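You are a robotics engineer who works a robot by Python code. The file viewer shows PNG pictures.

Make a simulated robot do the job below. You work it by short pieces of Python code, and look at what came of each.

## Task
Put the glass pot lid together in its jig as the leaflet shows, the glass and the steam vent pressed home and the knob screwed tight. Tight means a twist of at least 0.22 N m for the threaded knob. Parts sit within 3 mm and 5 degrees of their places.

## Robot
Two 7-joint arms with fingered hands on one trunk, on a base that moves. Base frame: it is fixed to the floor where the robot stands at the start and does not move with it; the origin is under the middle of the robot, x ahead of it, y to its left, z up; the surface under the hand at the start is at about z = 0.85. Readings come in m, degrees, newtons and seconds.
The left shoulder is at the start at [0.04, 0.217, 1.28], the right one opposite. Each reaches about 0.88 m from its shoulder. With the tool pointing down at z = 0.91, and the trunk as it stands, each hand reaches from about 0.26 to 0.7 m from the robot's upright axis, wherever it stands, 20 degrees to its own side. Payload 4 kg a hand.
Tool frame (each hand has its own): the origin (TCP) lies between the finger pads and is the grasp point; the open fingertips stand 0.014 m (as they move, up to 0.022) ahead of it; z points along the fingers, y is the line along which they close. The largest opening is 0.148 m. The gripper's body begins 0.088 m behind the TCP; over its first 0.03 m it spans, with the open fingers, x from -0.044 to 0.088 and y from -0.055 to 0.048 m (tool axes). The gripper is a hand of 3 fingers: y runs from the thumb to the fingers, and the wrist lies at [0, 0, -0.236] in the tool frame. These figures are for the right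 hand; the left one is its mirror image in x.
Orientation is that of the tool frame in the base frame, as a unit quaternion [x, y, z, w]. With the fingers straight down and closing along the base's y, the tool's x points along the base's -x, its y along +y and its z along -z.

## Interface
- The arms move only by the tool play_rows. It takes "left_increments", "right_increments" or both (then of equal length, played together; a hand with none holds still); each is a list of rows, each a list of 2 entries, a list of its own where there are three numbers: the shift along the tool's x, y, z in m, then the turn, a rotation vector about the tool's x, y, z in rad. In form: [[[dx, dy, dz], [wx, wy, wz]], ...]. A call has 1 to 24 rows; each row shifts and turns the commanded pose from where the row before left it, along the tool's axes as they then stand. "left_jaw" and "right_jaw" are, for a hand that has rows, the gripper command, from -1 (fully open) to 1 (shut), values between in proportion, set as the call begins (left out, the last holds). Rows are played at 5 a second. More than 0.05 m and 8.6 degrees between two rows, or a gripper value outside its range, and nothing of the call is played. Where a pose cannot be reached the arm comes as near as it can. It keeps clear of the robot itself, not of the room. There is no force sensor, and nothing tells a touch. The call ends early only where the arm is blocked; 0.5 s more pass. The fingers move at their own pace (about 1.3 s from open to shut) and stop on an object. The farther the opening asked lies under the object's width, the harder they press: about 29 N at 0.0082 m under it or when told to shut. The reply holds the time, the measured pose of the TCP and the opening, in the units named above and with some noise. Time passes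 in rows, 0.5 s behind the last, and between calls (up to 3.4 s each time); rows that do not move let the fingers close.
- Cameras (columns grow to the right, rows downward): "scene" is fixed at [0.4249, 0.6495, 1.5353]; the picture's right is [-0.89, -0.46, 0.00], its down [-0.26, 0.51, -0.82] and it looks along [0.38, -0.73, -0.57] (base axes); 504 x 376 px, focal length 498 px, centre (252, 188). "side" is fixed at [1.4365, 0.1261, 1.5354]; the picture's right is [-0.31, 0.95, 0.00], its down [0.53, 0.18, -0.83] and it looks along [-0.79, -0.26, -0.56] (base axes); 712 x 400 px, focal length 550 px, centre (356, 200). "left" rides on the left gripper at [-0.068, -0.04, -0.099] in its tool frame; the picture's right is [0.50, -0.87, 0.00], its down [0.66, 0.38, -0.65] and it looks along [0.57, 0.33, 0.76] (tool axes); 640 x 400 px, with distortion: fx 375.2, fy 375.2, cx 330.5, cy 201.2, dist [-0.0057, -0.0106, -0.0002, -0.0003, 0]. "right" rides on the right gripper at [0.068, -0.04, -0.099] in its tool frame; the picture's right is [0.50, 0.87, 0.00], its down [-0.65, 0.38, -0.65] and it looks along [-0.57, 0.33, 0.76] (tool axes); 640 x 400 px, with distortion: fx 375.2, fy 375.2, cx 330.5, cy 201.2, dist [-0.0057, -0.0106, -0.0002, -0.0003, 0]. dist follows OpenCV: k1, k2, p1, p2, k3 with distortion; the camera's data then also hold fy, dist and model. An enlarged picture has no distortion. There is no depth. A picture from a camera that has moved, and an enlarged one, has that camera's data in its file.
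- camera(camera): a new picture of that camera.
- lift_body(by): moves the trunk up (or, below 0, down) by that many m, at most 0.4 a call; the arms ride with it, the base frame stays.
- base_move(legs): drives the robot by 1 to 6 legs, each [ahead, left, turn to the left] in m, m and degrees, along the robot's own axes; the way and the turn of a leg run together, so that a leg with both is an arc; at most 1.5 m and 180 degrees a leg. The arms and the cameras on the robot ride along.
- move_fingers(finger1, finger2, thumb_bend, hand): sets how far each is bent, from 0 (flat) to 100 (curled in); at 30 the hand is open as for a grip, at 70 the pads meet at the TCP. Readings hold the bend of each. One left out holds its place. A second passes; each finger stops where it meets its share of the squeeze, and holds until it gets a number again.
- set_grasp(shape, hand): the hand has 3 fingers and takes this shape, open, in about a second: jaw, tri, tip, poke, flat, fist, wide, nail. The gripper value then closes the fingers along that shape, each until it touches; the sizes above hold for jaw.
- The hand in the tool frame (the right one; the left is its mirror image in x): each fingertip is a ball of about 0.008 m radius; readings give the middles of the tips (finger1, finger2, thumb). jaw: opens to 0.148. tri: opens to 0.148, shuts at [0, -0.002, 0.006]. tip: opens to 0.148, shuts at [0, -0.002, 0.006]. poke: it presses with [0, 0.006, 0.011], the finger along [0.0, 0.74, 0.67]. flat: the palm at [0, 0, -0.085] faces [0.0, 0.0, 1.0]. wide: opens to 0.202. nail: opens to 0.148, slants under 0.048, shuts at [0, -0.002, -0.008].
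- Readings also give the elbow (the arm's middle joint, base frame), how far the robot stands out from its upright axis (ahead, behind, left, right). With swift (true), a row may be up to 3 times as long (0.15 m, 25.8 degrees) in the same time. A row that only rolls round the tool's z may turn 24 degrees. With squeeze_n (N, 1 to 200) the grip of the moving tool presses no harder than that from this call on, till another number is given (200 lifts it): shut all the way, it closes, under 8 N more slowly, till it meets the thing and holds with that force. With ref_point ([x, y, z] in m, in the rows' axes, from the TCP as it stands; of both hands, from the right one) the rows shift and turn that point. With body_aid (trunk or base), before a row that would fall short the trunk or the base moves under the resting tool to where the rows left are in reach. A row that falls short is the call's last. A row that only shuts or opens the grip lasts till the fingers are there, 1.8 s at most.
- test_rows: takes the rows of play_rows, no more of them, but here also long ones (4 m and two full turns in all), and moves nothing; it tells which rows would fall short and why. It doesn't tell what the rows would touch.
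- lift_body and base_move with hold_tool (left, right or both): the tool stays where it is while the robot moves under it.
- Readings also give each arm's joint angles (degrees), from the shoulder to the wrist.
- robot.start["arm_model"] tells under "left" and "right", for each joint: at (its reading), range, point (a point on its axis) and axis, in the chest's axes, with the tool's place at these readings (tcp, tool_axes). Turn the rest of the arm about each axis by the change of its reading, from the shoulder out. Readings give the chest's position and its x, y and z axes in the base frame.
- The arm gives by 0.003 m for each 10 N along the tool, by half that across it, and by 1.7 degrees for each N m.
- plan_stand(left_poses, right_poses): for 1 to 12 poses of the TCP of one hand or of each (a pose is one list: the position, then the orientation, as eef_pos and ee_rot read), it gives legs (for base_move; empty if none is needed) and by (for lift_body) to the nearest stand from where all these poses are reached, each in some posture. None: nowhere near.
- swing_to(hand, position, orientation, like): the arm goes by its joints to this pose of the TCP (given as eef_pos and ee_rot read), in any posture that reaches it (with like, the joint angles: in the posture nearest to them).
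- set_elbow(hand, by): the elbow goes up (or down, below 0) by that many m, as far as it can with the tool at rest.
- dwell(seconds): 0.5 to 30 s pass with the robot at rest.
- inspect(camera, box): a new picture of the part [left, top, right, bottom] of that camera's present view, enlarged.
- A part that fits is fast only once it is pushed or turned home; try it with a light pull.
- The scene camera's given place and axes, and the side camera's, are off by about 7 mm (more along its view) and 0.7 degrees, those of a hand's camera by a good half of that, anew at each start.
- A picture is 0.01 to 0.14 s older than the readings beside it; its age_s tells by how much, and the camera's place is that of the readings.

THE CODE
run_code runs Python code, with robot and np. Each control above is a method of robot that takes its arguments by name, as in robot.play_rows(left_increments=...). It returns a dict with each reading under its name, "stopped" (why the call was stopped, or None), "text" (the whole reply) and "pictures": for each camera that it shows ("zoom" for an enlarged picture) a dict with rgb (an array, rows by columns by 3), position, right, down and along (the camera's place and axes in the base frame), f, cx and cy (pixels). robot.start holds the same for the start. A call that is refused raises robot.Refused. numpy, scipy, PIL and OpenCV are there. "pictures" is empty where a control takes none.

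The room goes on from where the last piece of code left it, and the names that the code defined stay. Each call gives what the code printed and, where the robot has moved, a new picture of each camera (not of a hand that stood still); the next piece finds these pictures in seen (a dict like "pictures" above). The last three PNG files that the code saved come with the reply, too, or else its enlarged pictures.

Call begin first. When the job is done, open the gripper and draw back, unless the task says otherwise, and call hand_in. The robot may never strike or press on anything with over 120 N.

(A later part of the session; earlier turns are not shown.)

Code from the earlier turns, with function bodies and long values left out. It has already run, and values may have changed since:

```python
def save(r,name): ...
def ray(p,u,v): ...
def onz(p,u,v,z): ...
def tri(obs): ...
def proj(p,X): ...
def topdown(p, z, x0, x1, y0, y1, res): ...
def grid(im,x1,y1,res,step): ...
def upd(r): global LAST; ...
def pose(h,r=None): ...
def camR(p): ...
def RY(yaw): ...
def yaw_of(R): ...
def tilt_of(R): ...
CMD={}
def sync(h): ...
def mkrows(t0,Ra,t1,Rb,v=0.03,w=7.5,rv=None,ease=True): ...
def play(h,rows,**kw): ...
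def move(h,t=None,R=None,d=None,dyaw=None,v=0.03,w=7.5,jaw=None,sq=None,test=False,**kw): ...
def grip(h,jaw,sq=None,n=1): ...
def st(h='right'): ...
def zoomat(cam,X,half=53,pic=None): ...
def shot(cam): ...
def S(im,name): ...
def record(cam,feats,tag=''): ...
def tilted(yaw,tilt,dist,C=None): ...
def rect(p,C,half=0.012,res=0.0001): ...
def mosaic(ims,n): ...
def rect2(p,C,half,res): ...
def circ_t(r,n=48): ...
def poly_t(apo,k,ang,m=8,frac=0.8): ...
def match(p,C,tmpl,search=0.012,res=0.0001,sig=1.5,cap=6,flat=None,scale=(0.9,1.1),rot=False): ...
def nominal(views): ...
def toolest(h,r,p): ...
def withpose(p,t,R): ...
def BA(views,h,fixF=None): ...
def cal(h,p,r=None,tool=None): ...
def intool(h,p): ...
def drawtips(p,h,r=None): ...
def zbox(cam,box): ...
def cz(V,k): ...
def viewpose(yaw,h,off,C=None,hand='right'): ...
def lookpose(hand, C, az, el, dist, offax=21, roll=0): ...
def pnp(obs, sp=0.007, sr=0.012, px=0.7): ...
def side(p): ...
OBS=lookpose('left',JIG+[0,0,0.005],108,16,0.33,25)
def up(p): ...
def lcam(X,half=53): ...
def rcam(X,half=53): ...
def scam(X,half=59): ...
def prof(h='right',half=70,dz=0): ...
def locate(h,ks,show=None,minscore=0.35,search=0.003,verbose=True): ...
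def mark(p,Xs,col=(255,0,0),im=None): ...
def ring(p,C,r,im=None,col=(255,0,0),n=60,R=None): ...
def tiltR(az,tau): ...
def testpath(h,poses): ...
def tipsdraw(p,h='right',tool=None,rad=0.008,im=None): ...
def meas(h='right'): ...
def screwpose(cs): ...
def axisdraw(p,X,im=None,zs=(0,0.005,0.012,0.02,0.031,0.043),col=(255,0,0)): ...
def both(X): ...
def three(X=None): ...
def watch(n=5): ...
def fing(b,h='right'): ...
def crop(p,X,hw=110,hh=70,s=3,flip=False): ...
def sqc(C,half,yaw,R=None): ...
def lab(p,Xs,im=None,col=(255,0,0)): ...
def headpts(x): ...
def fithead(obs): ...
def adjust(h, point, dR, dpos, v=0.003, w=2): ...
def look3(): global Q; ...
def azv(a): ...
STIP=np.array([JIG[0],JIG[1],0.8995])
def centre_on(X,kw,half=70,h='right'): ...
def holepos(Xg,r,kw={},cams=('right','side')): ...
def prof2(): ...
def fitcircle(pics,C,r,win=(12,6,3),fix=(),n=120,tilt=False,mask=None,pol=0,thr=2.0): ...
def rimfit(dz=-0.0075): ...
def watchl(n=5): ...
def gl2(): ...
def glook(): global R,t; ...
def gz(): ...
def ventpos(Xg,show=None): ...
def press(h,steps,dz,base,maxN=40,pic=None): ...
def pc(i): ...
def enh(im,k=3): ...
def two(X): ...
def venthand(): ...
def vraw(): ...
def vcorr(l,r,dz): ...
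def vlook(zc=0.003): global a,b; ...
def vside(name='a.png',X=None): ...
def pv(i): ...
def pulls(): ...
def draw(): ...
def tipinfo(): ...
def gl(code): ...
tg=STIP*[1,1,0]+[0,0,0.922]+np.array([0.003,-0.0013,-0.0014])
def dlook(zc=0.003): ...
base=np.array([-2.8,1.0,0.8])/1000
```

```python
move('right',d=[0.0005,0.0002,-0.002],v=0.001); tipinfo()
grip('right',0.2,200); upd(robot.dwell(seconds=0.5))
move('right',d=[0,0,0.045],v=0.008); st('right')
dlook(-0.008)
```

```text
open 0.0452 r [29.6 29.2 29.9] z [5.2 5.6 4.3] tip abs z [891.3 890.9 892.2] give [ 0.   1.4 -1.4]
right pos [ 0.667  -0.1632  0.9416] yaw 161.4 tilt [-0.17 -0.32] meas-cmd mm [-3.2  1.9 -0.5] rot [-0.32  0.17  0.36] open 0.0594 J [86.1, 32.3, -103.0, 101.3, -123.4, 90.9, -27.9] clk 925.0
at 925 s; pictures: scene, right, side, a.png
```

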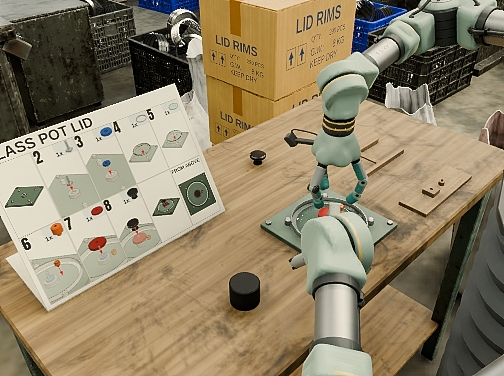

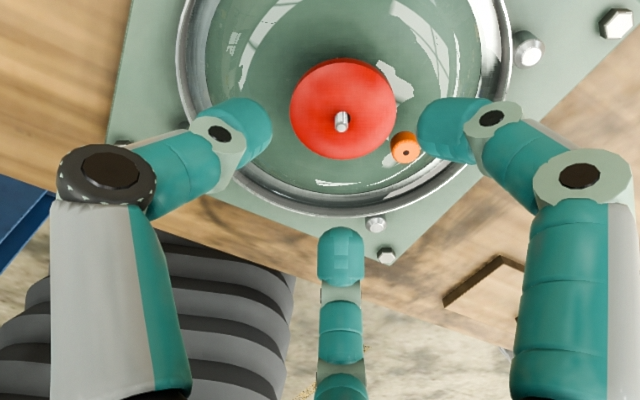

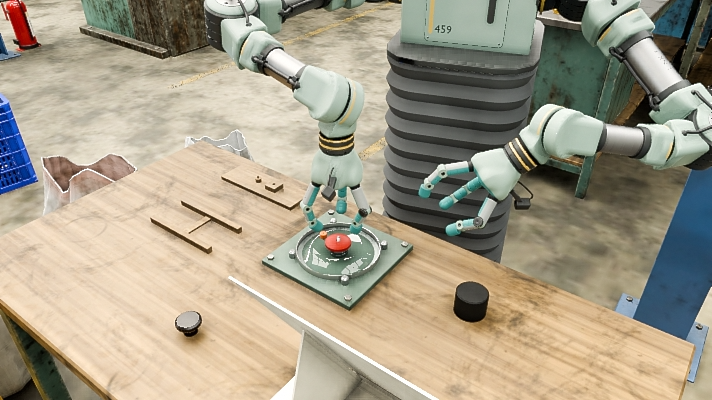

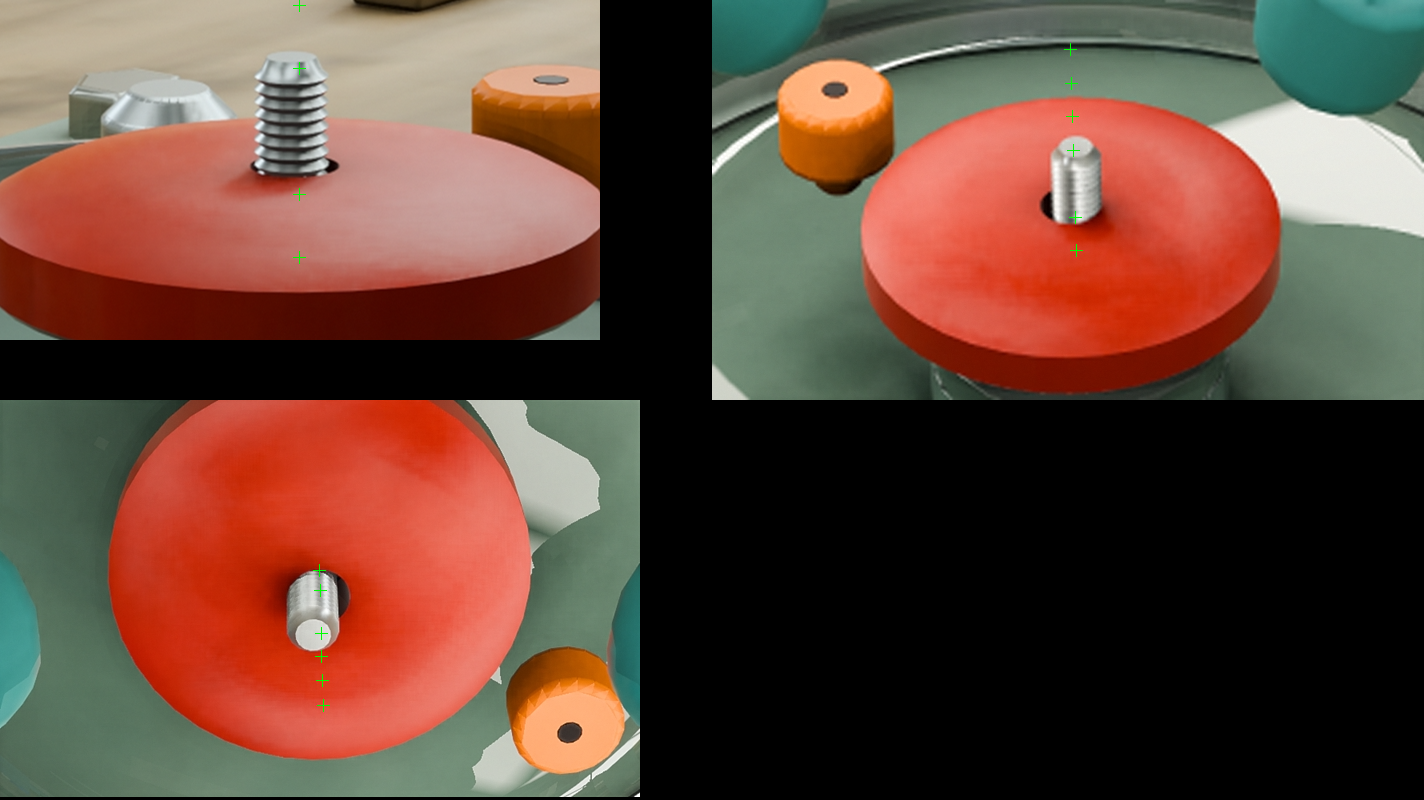

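```python
KN=np.array([0.92,-0.33,0.87])
s=scam(KN,25)
sc=robot.inspect(camera='scene',box=[232,138,284,177])['pictures']['zoom']
lf=robot.inspect(camera='scene',box=[60,160,230,287])['pictures']['zoom']
S(mosaic([axisdraw(s,KN*[1,1,0]+[0,0,0.8505],zs=(0,0.01,0.02,0.03)),sc['rgb'],lf['rgb']],2),'a.png')
print(LAST['stands out'],LAST['robot x, y, heading'],LAST['trunk travel left (down, up)'],LAST['chest position'])
q=lambda y:list(RY(y).as_quat())
poses=[[0.92,-0.33,0.87]+q(100),[0.92,-0.33,0.93]+q(100),[0.6658,-0.1644,0.92]+q(200),[0.6658,-0.1644,0.92]+q(0)]
print(robot.plan_stand(right_poses=poses)['text'])
print(robot.plan_stand(right_poses=poses,left_poses=[list(OBS[0])+list(OBS[1].as_quat())])['text'])
print(LAST['left_elbow'],LAST['right_elbow'],LAST['left_joint angles'])
```

```text
[0.593, 0.276, 0.53, 0.456] [0.1805, -0.0217, -0.0] [-0.448, 0.058] [0.1855, -0.0197, 1.2784]
legs: [[0.075, 0.0, 0.0], [0.0, 0.0, 30.0]]
by: -0.1
legs: [[0.075, 0.0, 0.0], [0.0, 0.0, 30.0]]
by: -0.1
[0.4211, 0.4332, 1.0915] [0.5433, -0.4085, 1.2532] [44.7, 44.9, -64.0, 124.6, -134.1, 59.3, 101.3]
at 925 s; pictures: scene, side, a.png
```

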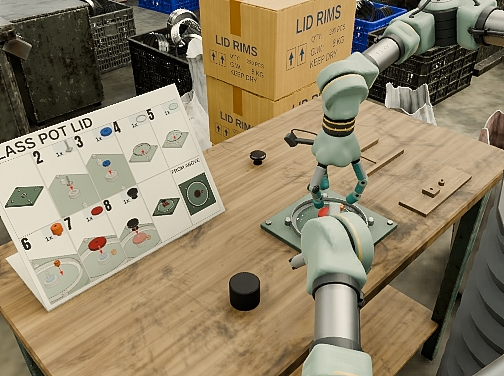

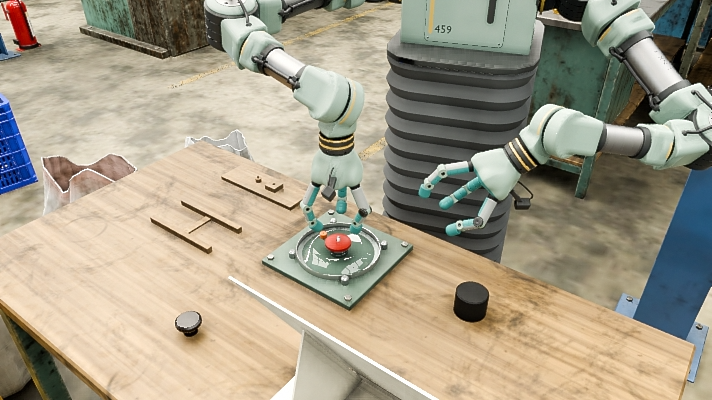

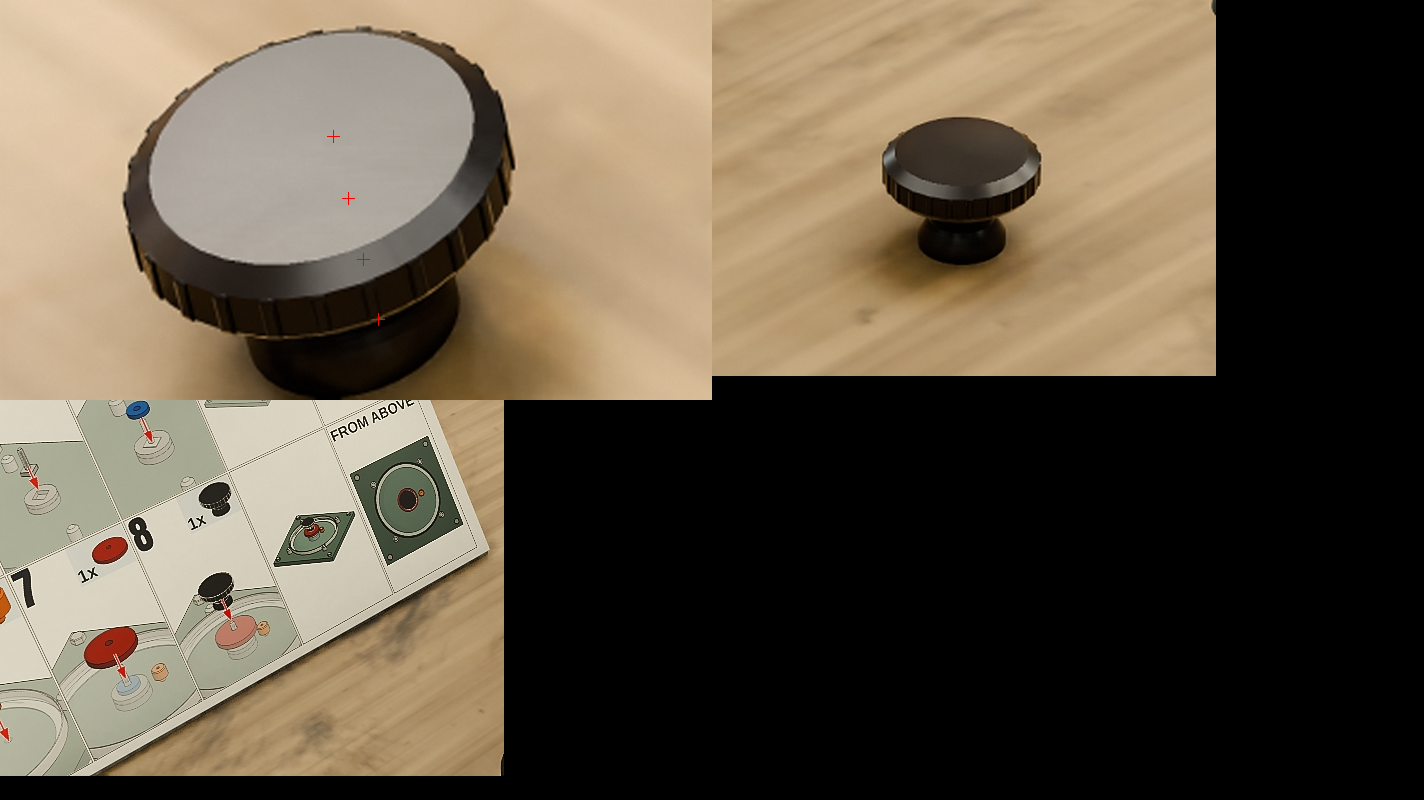

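```python
move('right',t=[0.70,-0.22,1.0],R=120,v=0.025,w=7); st('right')
r=upd(robot.base_move(legs=[[0,0,22]],hold_tool='both')); print(r['text'][:600]); print(r['stopped'])
print(LAST['stands out'],LAST['robot x, y, heading'])
st('left'); st('right'); print(LAST['left_elbow'],LAST['right_elbow'])
```

```text
right pos [ 0.6981 -0.2205  1.0013] yaw 120.2 tilt [-0.45  0.13] meas-cmd mm [-1.9 -0.5  1.3] rot [0.13 0.45 0.16] open 0.0594 J [89.6, 38.5, -97.0, 97.1, -121.7, 99.6, -2.0] clk 927.1
clock: 931.0
left_eef_pos: [0.6046, 0.0193, 0.9667]
left_ee_rot: [0.852, -0.319, 0.262, 0.322]
left_opening: 0.0734
left_shape: jaw
left_bend: [50.0, 50.0, 50.0]
left_fingertips: [[-0.039, 0.0223, 0.0062], [0.0389, 0.0224, 0.0057], [0.0011, -0.045, 0.0067]]
left_joint angles: [55.0, 20.5, -73.2, 106.6, -123.4, 63.4, 84.0]
left_elbow: [0.3673, 0.4015, 1.083]
right_eef_pos: [0.6998, -0.2152, 1.0013]
right_ee_rot: [0.87, -0.494, -0.002, 0.0]
right_opening: 0.0594
right_shape: tri
right_bend: [54.0, 54.0, 54.0]
right_fingertips: [[0.0323, 0.019, 0.0064], [-0.0316, 0.0182, 0.0063], [0.0005, -0.0374
None
[0.483, 0.276, 0.381, 0.625] [0.1783, -0.0187, 22.3]
left pos [0.6046 0.0193 0.9667] yaw 150.4 tilt [ 13.81 -41.02] meas-cmd mm [-1.9  2.4  2.4] rot [-0.09  0.11  0.72] open 0.0734 J [55.0, 20.5, -73.2, 106.6, -123.4, 63.4, 84.0] clk 931.0
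right pos [ 0.6998 -0.2152  1.0013] yaw 120.8 tilt [-0.2   0.11] meas-cmd mm [-0.2  4.8  1.3] rot [0.11 0.2  0.82] open 0.0594 J [89.2, 71.3, -96.8, 116.2, -124.4, 100.1, 6.0] clk 931.0
[0.3673, 0.4015, 1.083] [0.5614, -0.4617, 1.2739]
at 931 s; pictures: scene, right, side
```

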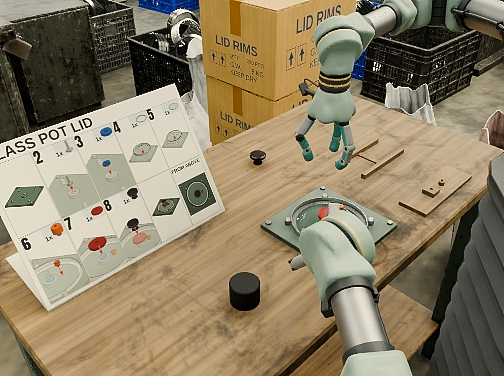

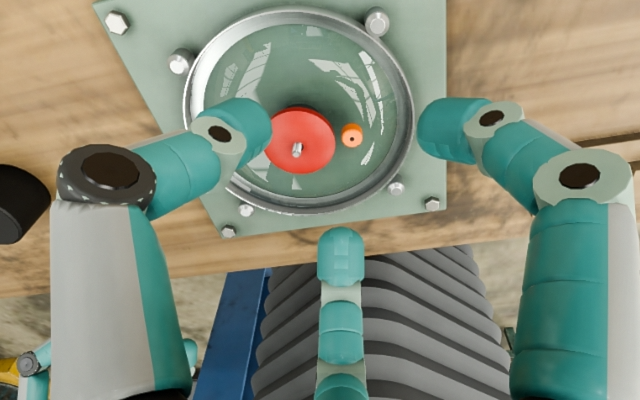

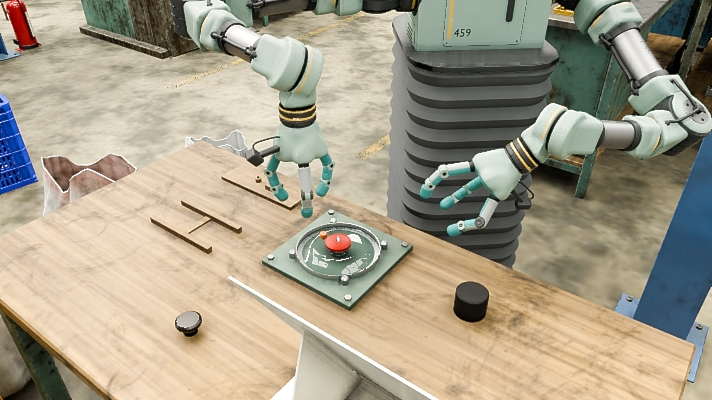

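```python
r=upd(robot.base_move(legs=[[0,0,22]],hold_tool='both')); print(r['stopped'],LAST['stands out'],LAST['robot x, y, heading'])
r=upd(robot.lift_body(by=-0.10,hold_tool='both')); print(r['stopped'],LAST['chest position'])
sync('left'); sync('right'); st('left'); st('right'); print(LAST['left_elbow'],LAST['right_elbow'])
for y in (60,120,200):
    print(y,move('right',t=[0.922,-0.33,0.875],R=y,test=True))
```

```text
None [0.464, 0.276, 0.276, 0.642] [0.1805, -0.0205, 44.7]
None [0.1845, -0.0195, 1.1754]
left pos [0.6047 0.0202 0.9662] yaw 150.5 tilt [ 13.82 -40.89] meas-cmd mm [0. 0. 0.] rot [0. 0. 0.] open 0.0734 J [68.7, -4.0, -74.3, 92.9, -110.7, 73.8, 72.5] clk 936.8
right pos [ 0.7    -0.2137  1.0006] yaw 121.0 tilt [-0.3   0.17] meas-cmd mm [0. 0. 0.] rot [0. 0. 0.] open 0.0595 J [86.4, 106.5, -73.8, 127.3, -124.1, 123.2, -7.5] clk 936.8
[0.3345, 0.363, 1.0523] [0.5589, -0.455, 1.187]
60 every row is in reach
right fingertips at the last pose, as now bent (base frame): [[0.889, -0.348, 0.869], [0.921, -0.292, 0.869], [0.953, -0.348, 0.869]]
120 every row is in reach
right fingertips at the last pose, as now bent (base frame): [[0.921, -0.366, 0.869], [0.889, -0.311, 0.869], [0.953, -0.311, 0.869]]
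200 every row is in reach
right fingertips at the last pose, as now bent (base frame): [[0.958, -0.336, 0.869], [0.898, -0.358, 0.869], [0.908, -0.294, 0.869]]
at 937 s; pictures: scene, side
```

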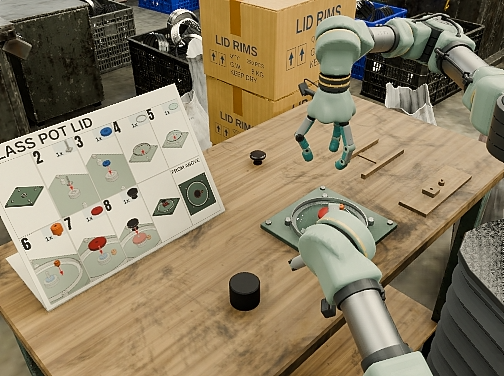

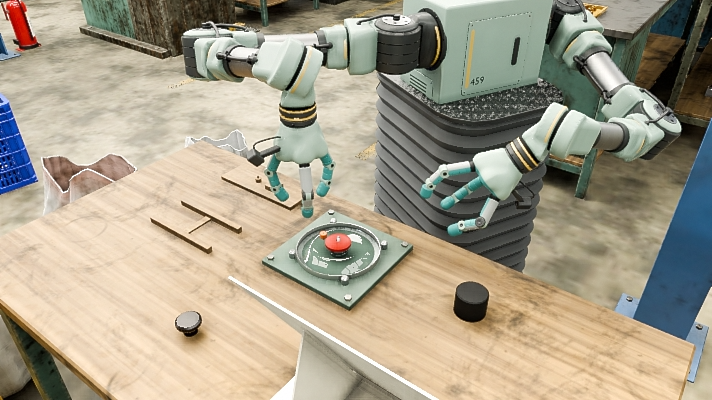

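```python
move('right',t=[0.90,-0.33,0.98],R=100,v=0.025,w=5)
move('right',t=[0.921,-0.333,0.925],R=100,v=0.015); st('right')
KT=np.array([0.92,-0.333,0.8805])
z=rcam(KT,100); s=scam(KT-[0,0,0.01],35)
S(mosaic([ring(z,KT,0.017),ring(s,KT,0.017)],2),'a.png')
```

```text
right pos [ 0.919  -0.3327  0.9243] yaw 100.2 tilt [-0.25  0.06] meas-cmd mm [-2.   0.3 -0.7] rot [0.06 0.25 0.23] open 0.0595 J [70.6, 89.7, -72.6, 61.7, -123.0, 106.8, -27.5] clk 942.1
at 942 s; pictures: scene, right, side, a.png
```

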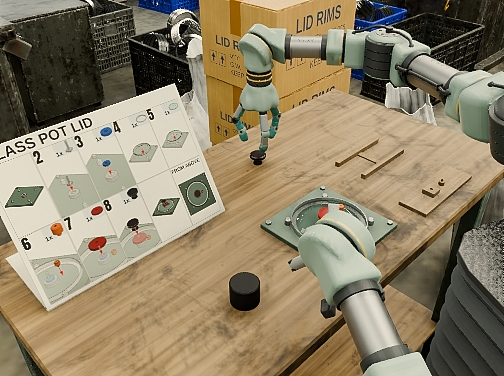

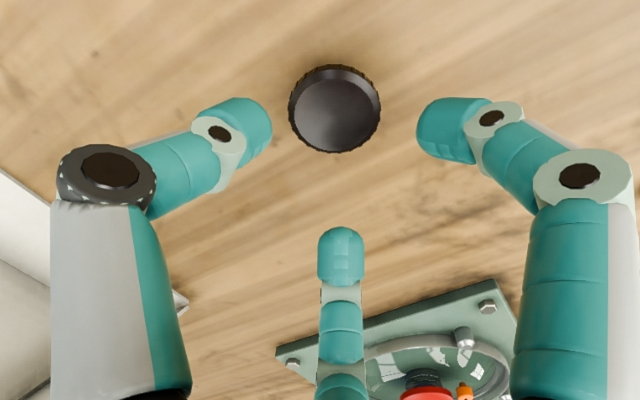

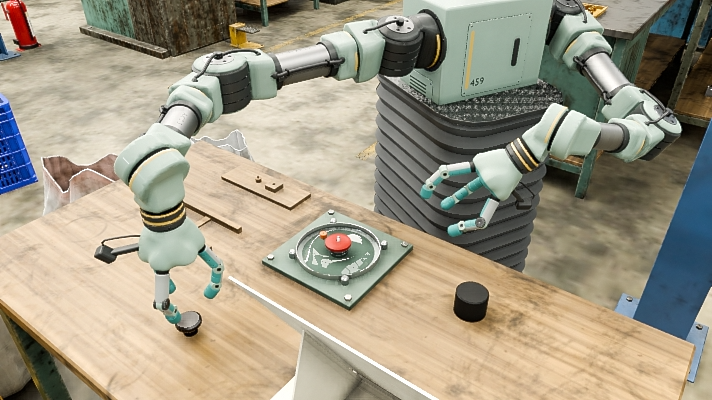

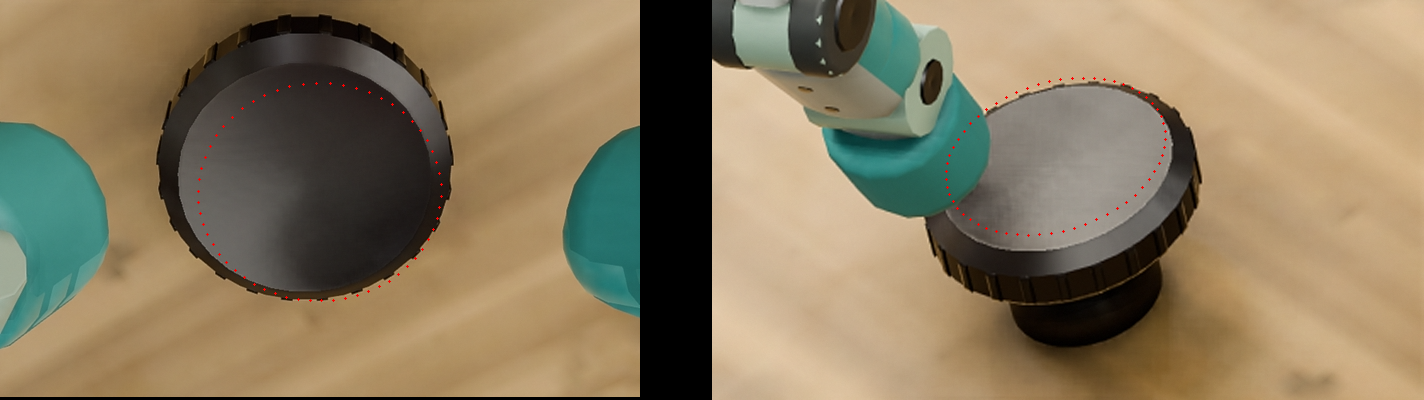

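```python
kx=fitcircle([z,s],KT+[0.003,0,0],0.0178,win=(14,7,3))
KT=kx[:3].copy()
def kdraw(p,C):
    im=ring(p,C,kx[3]); im=ring(p,C-[0,0,0.003],0.021,im,col=(0,255,0)); im=ring(p,C-[0,0,0.0095],0.021,im,col=(0,160,255)); im=ring(p,C*[1,1,0]+[0,0,0.8505],0.012,im,col=(255,255,0)); return im
S(mosaic([kdraw(z,KT),kdraw(s,KT)],2),'a.png')
print(z['tool'][0])
```

```text
circle [ 0.9219 -0.3325  0.8797  0.0184] tilt [0. 0.] n 167 med res 1.01
[ 0.918  -0.3328  0.9239]
at 942 s; pictures: a.png
```

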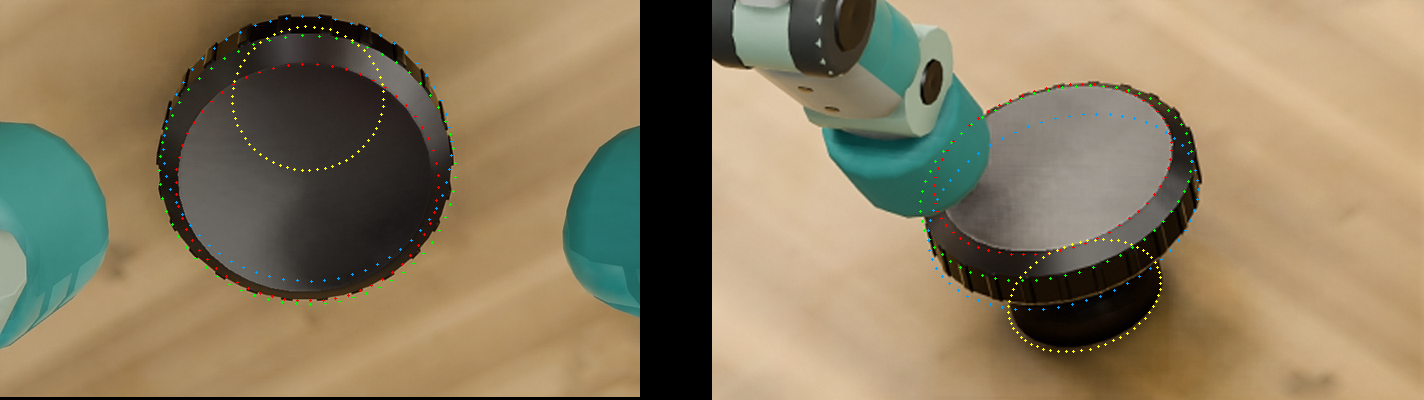

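```python
kx=fitcircle([z,s],[0.9218,-0.3322,0.8803],0.0176,win=(4,2.5))
KT=kx[:3].copy()
e=KT-z['tool'][0]; print(e*1000)
move('right',d=[e[0],e[1],-0.028],v=0.008); st('right')
z=rcam(KT,100); k2=fitcircle([z],KT,kx[3],win=(9,5,2.5),fix=(2,3)); e=k2[:3]-z['tool'][0]; print(e*1000)
grip('right',0.3,200)
move('right',d=[e[0],e[1],e[2]-0.0008],v=0.004); st('right')
z=rcam(KT,110); k2=fitcircle([z],KT,kx[3],win=(9,5,2.5),fix=(2,3)); e=k2[:3]-z['tool'][0]; print(e*1000)
S(mosaic([ring(z,k2[:3],kx[3],tipsdraw(z)),tipsdraw(scam(KT-[0,0,0.01],50))],2),'a.png')
```

```text
circle [ 0.9215 -0.332   0.8796  0.0179] tilt [0. 0.] n 136 med res 0.42
[  3.5461   0.7872 -44.2538]
right pos [ 0.924  -0.3324  0.8969] yaw 100.2 tilt [-0.25  0.06] meas-cmd mm [-0.5 -0.2 -0.1] rot [0.06 0.25 0.23] open 0.0595 J [67.2, 88.2, -74.2, 59.2, -117.9, 100.4, -25.9] clk 943.7
circle [ 0.9229 -0.3322  0.8796  0.0179] tilt [0. 0.] n 54 med res 1.15
[ -0.9058   0.1352 -16.8601]
right pos [ 0.9232 -0.3307  0.8789] yaw 100.2 tilt [-0.25  0.06] meas-cmd mm [-0.4  1.4 -0.4] rot [0.06 0.25 0.23] open 0.0518 J [64.6, 87.9, -75.3, 59.2, -114.3, 96.2, -23.9] clk 946.4
circle [ 0.9233 -0.3322  0.8796  0.0179] tilt [0. 0.] n 65 med res 0.95
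[ 0.3579 -0.7971  0.4712]
at 946 s; pictures: scene, right, side, a.png
```

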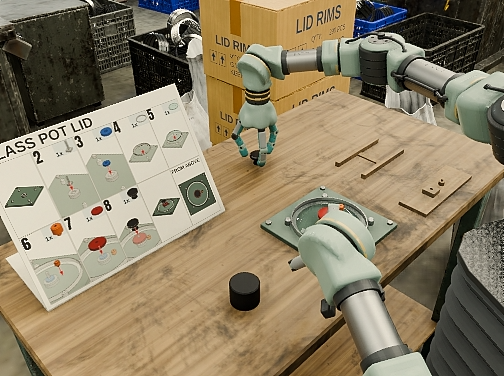

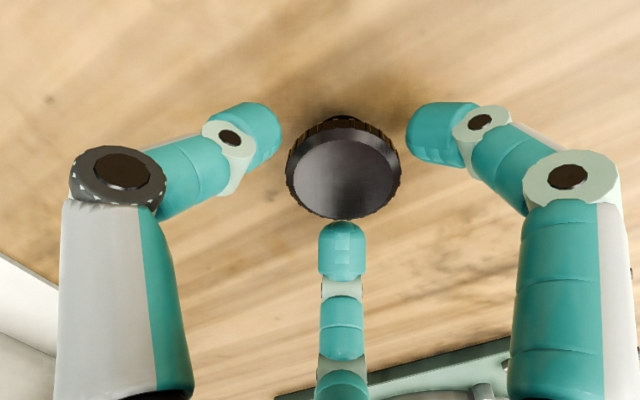

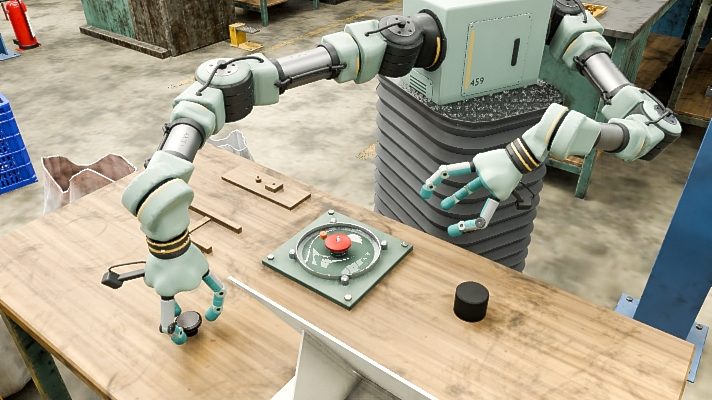

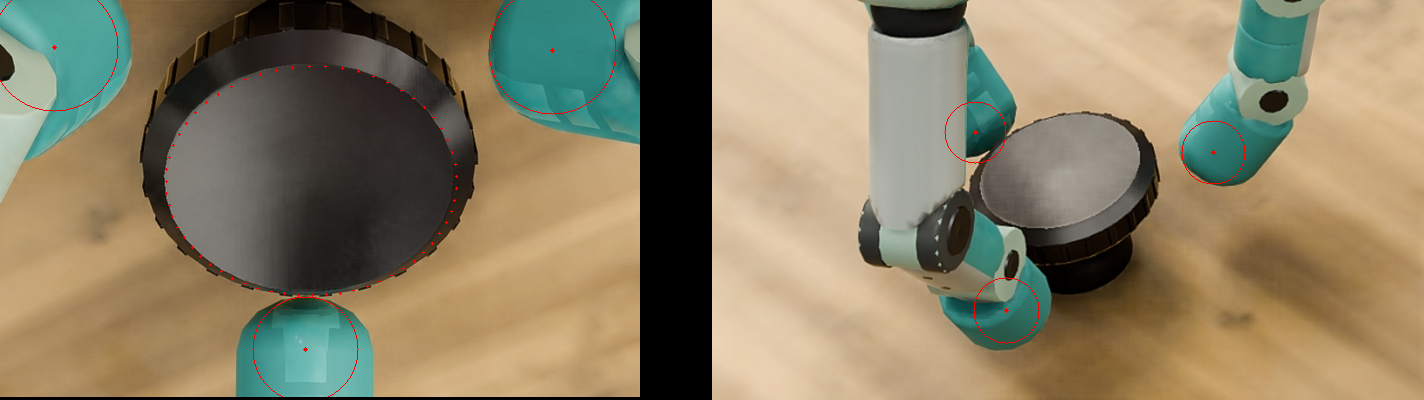

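```python
move('right',d=[0.0003,-0.0006,0.0002],v=0.002)
grip('right',0.44,200); tipinfo()
grip('right',0.56,200); upd(robot.dwell(seconds=0.5)); tipinfo()
def khand(show=False):
    t,R=pose('right'); X=t+R.apply([0,0,-0.001])
    z=rcam(X,110); k=fitcircle([z],X,kx[3],win=(12,6,2.5),fix=(3,),tilt=False); t,R=z['tool']
    print('  knob top in tool',(R.inv().apply(k[:3]-t)*1000).round(2)); return z,k
z,k=khand()
move('right',d=[0,0,0.004],v=0.002); tipinfo()
upd(robot.dwell(seconds=2)); z,k=khand(); tipinfo()
S(mosaic([ring(z,k[:3],kx[3],tipsdraw(z)),tipsdraw(scam(KT-[0,0,0.01],50))],2),'a.png')
```

```text
open 0.0423 r [26.3 26.5 26. ] z [4.9 4.6 5. ] tip abs z [874.  874.3 873.9] give [ 2.2 -0.9 -1.4]
open 0.0406 r [26.  25.4 24.8] z [4.2 3.2 4.5] tip abs z [874.5 875.5 874.2] give [ 2.3 -0.9 -1.6]
circle [ 0.9232 -0.3324  0.8792  0.0179] tilt [0. 0.] n 114 med res 0.86
  knob top in tool [ 0.   -0.39 -0.4 ]
open 0.0406 r [26.  25.4 24.8] z [4.2 3.2 4.5] tip abs z [879.6 880.6 879.3] give [ 3.4 -0.1 -0.5]
circle [ 0.9247 -0.3316  0.8841  0.0179] tilt [0. 0.] n 105 med res 0.77
  knob top in tool [-0.26 -0.54 -0.55]
open 0.0406 r [25.  25.4 25.9] z [3.4 3.2 5.1] tip abs z [880.5 880.7 878.8] give [ 3.1 -0.2 -0.4]
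at 953 s; pictures: scene, right, side, a.png
```

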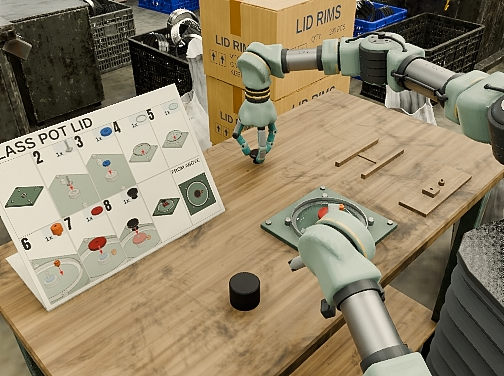

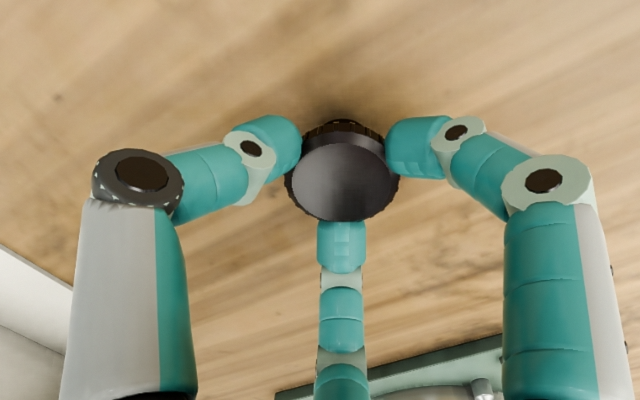

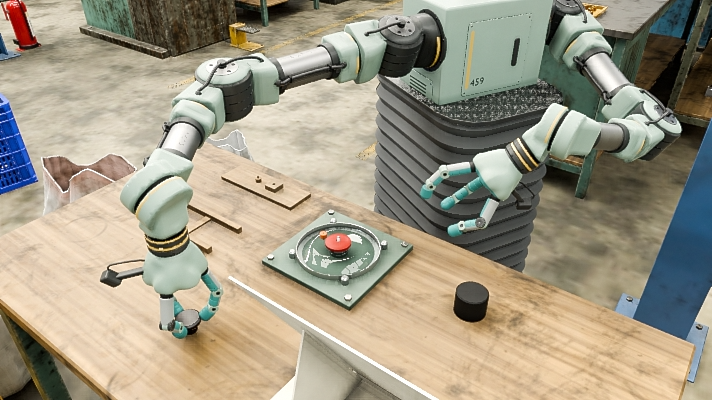

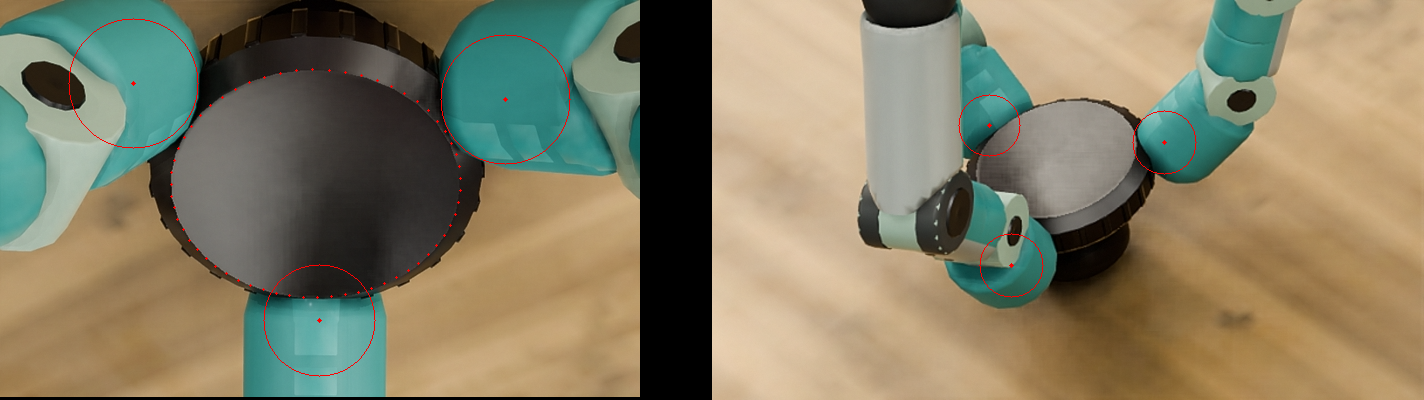

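```python
move('right',d=[0,0,-0.0042],v=0.002)
grip('right',0.33,200)
move('right',d=[0,0,-0.002],v=0.002); st('right')
grip('right',0.44,200); tipinfo()
grip('right',0.53,200); upd(robot.dwell(seconds=0.5)); tipinfo()
z,k=khand()
move('right',d=[0,0,0.004],v=0.002); tipinfo()
for i in range(2):
    upd(robot.dwell(seconds=3)); z,k=khand(); tipinfo()
S(mosaic([ring(z,k[:3],kx[3],tipsdraw(z)),tipsdraw(scam(KT-[0,0,0.01],50))],2),'a.png')
```

```text
right pos [ 0.9228 -0.3316  0.8785] yaw 100.2 tilt [-0.25  0.06] meas-cmd mm [-1.1  1.1  1.2] rot [0.06 0.25 0.23] open 0.0493 J [64.3, 87.7, -75.2, 58.8, -114.2, 95.9, -24.1] clk 956.1
open 0.0439 r [25.4 27.1 26.5] z [4.1 3.9 4.8] tip abs z [874.2 874.4 873.5] give [1.8 0.2 0.2]
open 0.043 r [24.4 25.5 25.8] z [4.6 4.3 3.7] tip abs z [873.7 874.  874.6] give [1.8 0.1 0.2]
circle [ 0.9239 -0.331   0.8801  0.0179] tilt [0. 0.] n 114 med res 0.88
  knob top in tool [-0.59 -1.05 -2.21]
open 0.043 r [24.4 25.5 25.8] z [4.6 4.3 3.7] tip abs z [876.8 877.1 877.7] give [ 3.1 -1.7 -0.7]
circle [ 0.9247 -0.3324  0.8835  0.0179] tilt [0. 0.] n 113 med res 0.79
  knob top in tool [-0.73 -1.08 -2.14]
open 0.043 r [24.4 25.5 25.8] z [4.6 4.3 3.7] tip abs z [876.8 877.1 877.7] give [ 3.  -1.6 -0.7]
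circle [ 0.9247 -0.3323  0.8834  0.0179] tilt [0. 0.] n 114 med res 0.87
  knob top in tool [-0.77 -1.1  -2.06]
open 0.043 r [24.4 25.5 25.8] z [4.6 4.3 3.7] tip abs z [876.8 877.1 877.7] give [ 3.  -1.6 -0.7]
at 966 s; pictures: scene, side, a.png
```

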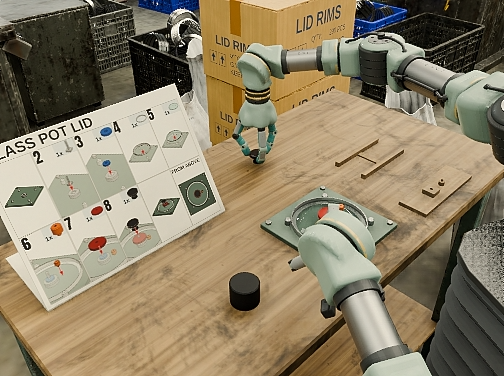

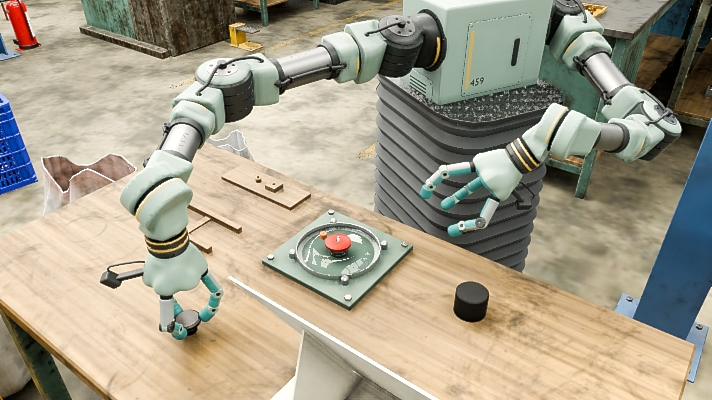

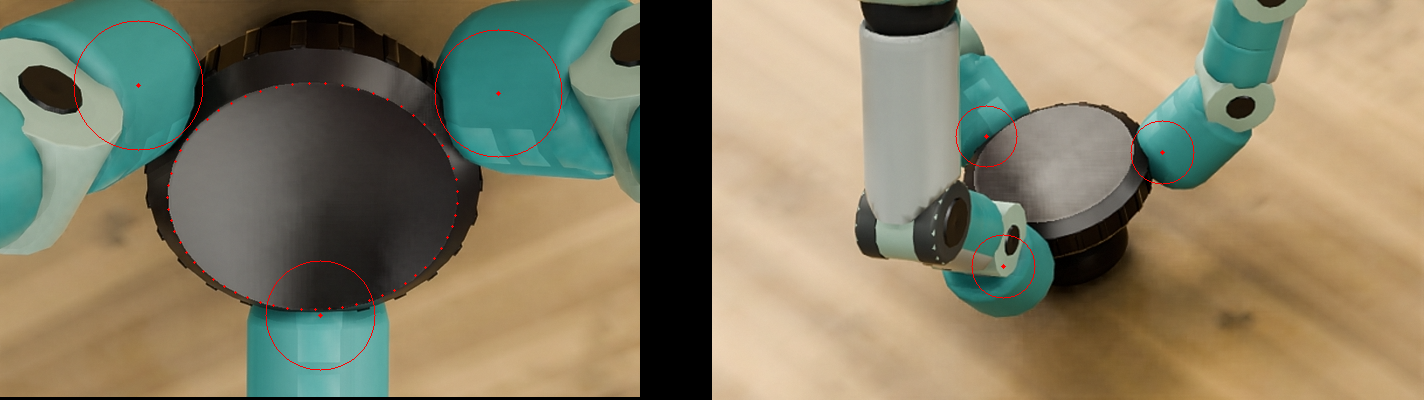

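```python
move('right',d=[0,0,0.02],v=0.006)
move('right',t=[0.90,-0.33,0.95],v=0.015)
print([j_['range'] for j_ in robot.start['arm_model']['right']['joints']] if 'joints' in robot.start['arm_model']['right'] else robot.start['arm_model']['right'].keys())
move('right',t=[0.78,-0.25,0.95],v=0.02); st('right')
for y in (-40,0,100,200,270):
    print(y,move('right',t=[0.6658,-0.1644,0.93],dyaw=y-100,R=y,test=True)[:300])
```

```text
dict_keys(['at', 'range', 'point', 'axis', 'slides', 'tcp', 'tool_axes'])
right pos [ 0.7797 -0.25    0.9503] yaw 100.2 tilt [-0.25  0.06] meas-cmd mm [-0.3  0.   0.3] rot [0.06 0.25 0.23] open 0.0435 J [72.0, 104.4, -72.8, 109.1, -120.0, 106.9, 5.7] clk 972.1
-40 every row is in reach
right fingertips at the last pose, as now bent (base frame): [[0.656, -0.141, 0.925], [0.69, -0.168, 0.926], [0.648, -0.184, 0.925]]
0 every row is in reach
right fingertips at the last pose, as now bent (base frame): [[0.644, -0.152, 0.926], [0.687, -0.151, 0.926], [0.665, -0.19, 0.926]]
100 every row is in reach
right fingertips at the last pose, as now bent (base frame): [[0.656, -0.187, 0.926], [0.648, -0.144, 0.926], [0.69, -0.159, 0.926]]
200 every row is in reach
right fingertips at the last pose, as now bent (base frame): [[0.688, -0.168, 0.926], [0.648, -0.184, 0.926], [0.656, -0.139, 0.926]]
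270 every row is in reach
right fingertips at the last pose, as now bent (base frame): [[0.676, -0.143, 0.926], [0.677, -0.186, 0.926], [0.638, -0.164, 0.926]]
at 972 s; pictures: scene, right, side
```

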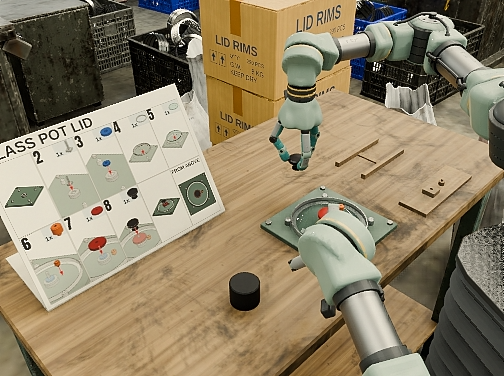

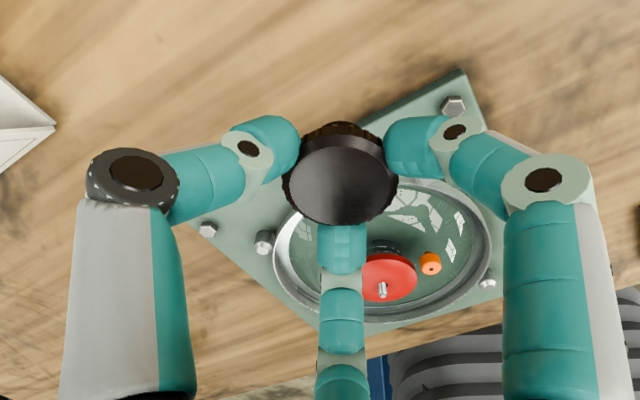

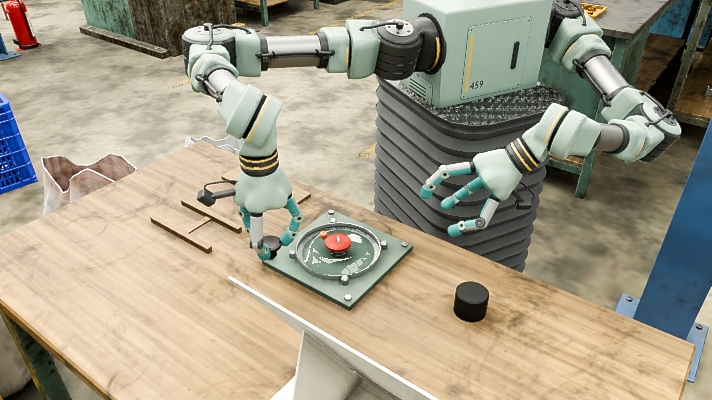

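```python
print(robot.start['arm_model']['right']['range'])
r=upd(robot.lift_body(by=0.10,hold_tool='both')); print(r['stopped'],LAST['chest position'])
r=upd(robot.base_move(legs=[[0,0,-30]],hold_tool='both')); print(r['stopped'],LAST['robot x, y, heading'])
sync('left'); sync('right'); st('left'); st('right')
z,k=khand(); tipinfo()
```

```text
[[-66.0, 170.0], [-23.0, 147.0], [-147.0, 147.0], [2.0, 144.0], [-164.0, 164.0], [-164.0, 164.0], [-172.0, 172.0]]
None [0.1844, -0.02, 1.2654]
None [0.1801, -0.0223, 15.4]
left pos [0.6042 0.0245 0.9663] yaw 150.8 tilt [ 13.78 -40.91] meas-cmd mm [0. 0. 0.] rot [0. 0. 0.] open 0.0734 J [52.5, 29.0, -69.1, 113.9, -127.4, 64.2, 90.4] clk 978.9
right pos [ 0.7816 -0.2449  0.9493] yaw 100.4 tilt [0.22 0.26] meas-cmd mm [0. 0. 0.] rot [0. 0. 0.] open 0.0433 J [77.5, 55.0, -85.5, 88.0, -128.2, 100.6, 6.7] clk 978.9
circle [ 0.7822 -0.2443  0.9518  0.0179] tilt [0. 0.] n 111 med res 0.41
  knob top in tool [-0.72 -1.08 -2.23]
open 0.0433 r [24.4 25.5 25.8] z [4.6 4.3 3.7] tip abs z [944.7 945.  945.6] give [ 2.8 -1.  -0.8]
at 979 s; pictures: scene, right, side, 2027_zoom.png
```

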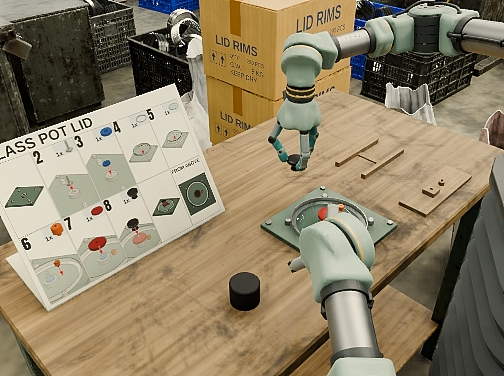

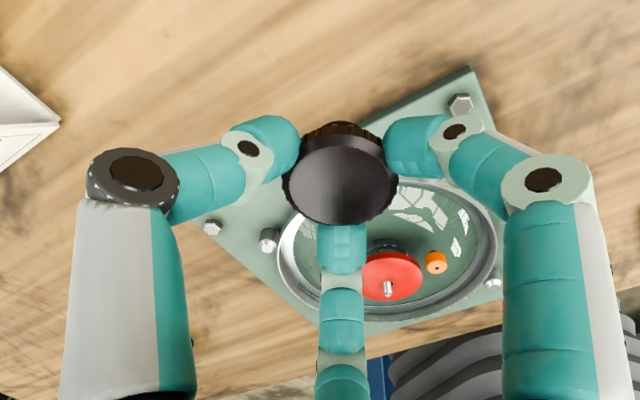

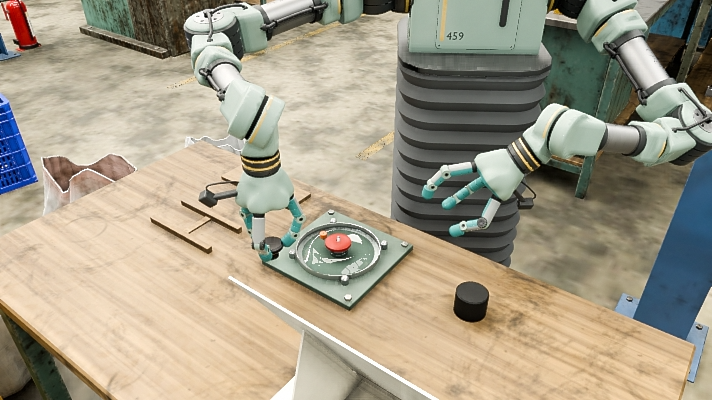

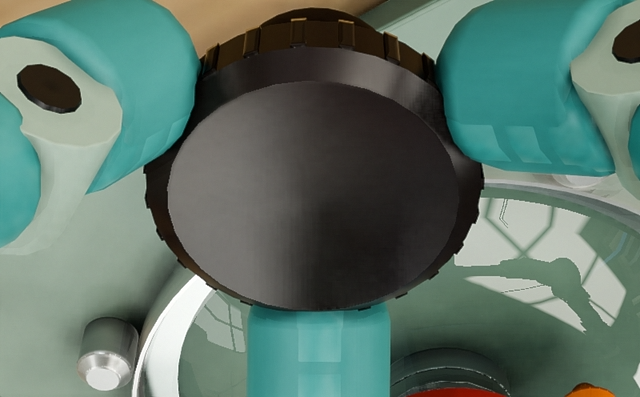

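```python
move('right',t=[0.6658+0.002,-0.1644-0.001,0.940],R=138,v=0.015,w=4); st('right')
KV={}
ims=[]
for y,dy in ((138,0),(18,-120),(258,240)):
    if dy: move('right',R=y,dyaw=dy,w=15)
    st('right'); tR=pose('right')
    a=lcam(STIP+[0,0,0.018],40); A=crop(a,STIP+[0,0,0.018],240,195,1,flip=True); s=scam(STIP+[0,0,0.018],25)
    KV[y]=(A,s,tR,a)
    zs=(-0.008,0,0.012,0.022,0.032,0.042)
    ims+=[axisdraw(A,STIP,zs=zs,col=(0,255,0)),axisdraw(s,STIP,zs=zs,col=(0,255,0))]
S(mosaic(ims,2),'a.png')
```

```text
right pos [ 0.6677 -0.1637  0.9417] yaw 137.9 tilt [-0.07  0.15] meas-cmd mm [-0.1  1.7  1.7] rot [ 0.15  0.07 -0.09] open 0.0435 J [77.3, 54.0, -90.6, 115.1, -132.3, 100.2, -1.9] clk 982.1
right pos [ 0.6677 -0.1637  0.9417] yaw 137.9 tilt [-0.07  0.15] meas-cmd mm [-0.1  1.7  1.7] rot [ 0.15  0.07 -0.09] open 0.0435 J [77.3, 54.0, -90.6, 115.1, -132.3, 100.2, -1.9] clk 982.1
right pos [ 0.6669 -0.1673  0.9414] yaw 17.7 tilt [-0.19 -0.26] meas-cmd mm [-0.9 -1.9  1.4] rot [-0.26  0.19 -0.28] open 0.0435 J [61.1, 52.4, -68.3, 115.3, -146.1, 117.7, 106.4] clk 984.6
right pos [ 0.6672 -0.1663  0.9406] yaw -101.9 tilt [-0.07  0.09] meas-cmd mm [-0.6 -0.9  0.6] rot [0.09 0.07 0.14] open 0.0433 J [91.0, 52.7, -109.5, 115.4, -123.2, 86.6, -114.6] clk 988.7
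at 989 s; pictures: scene, right, side, a.png
```

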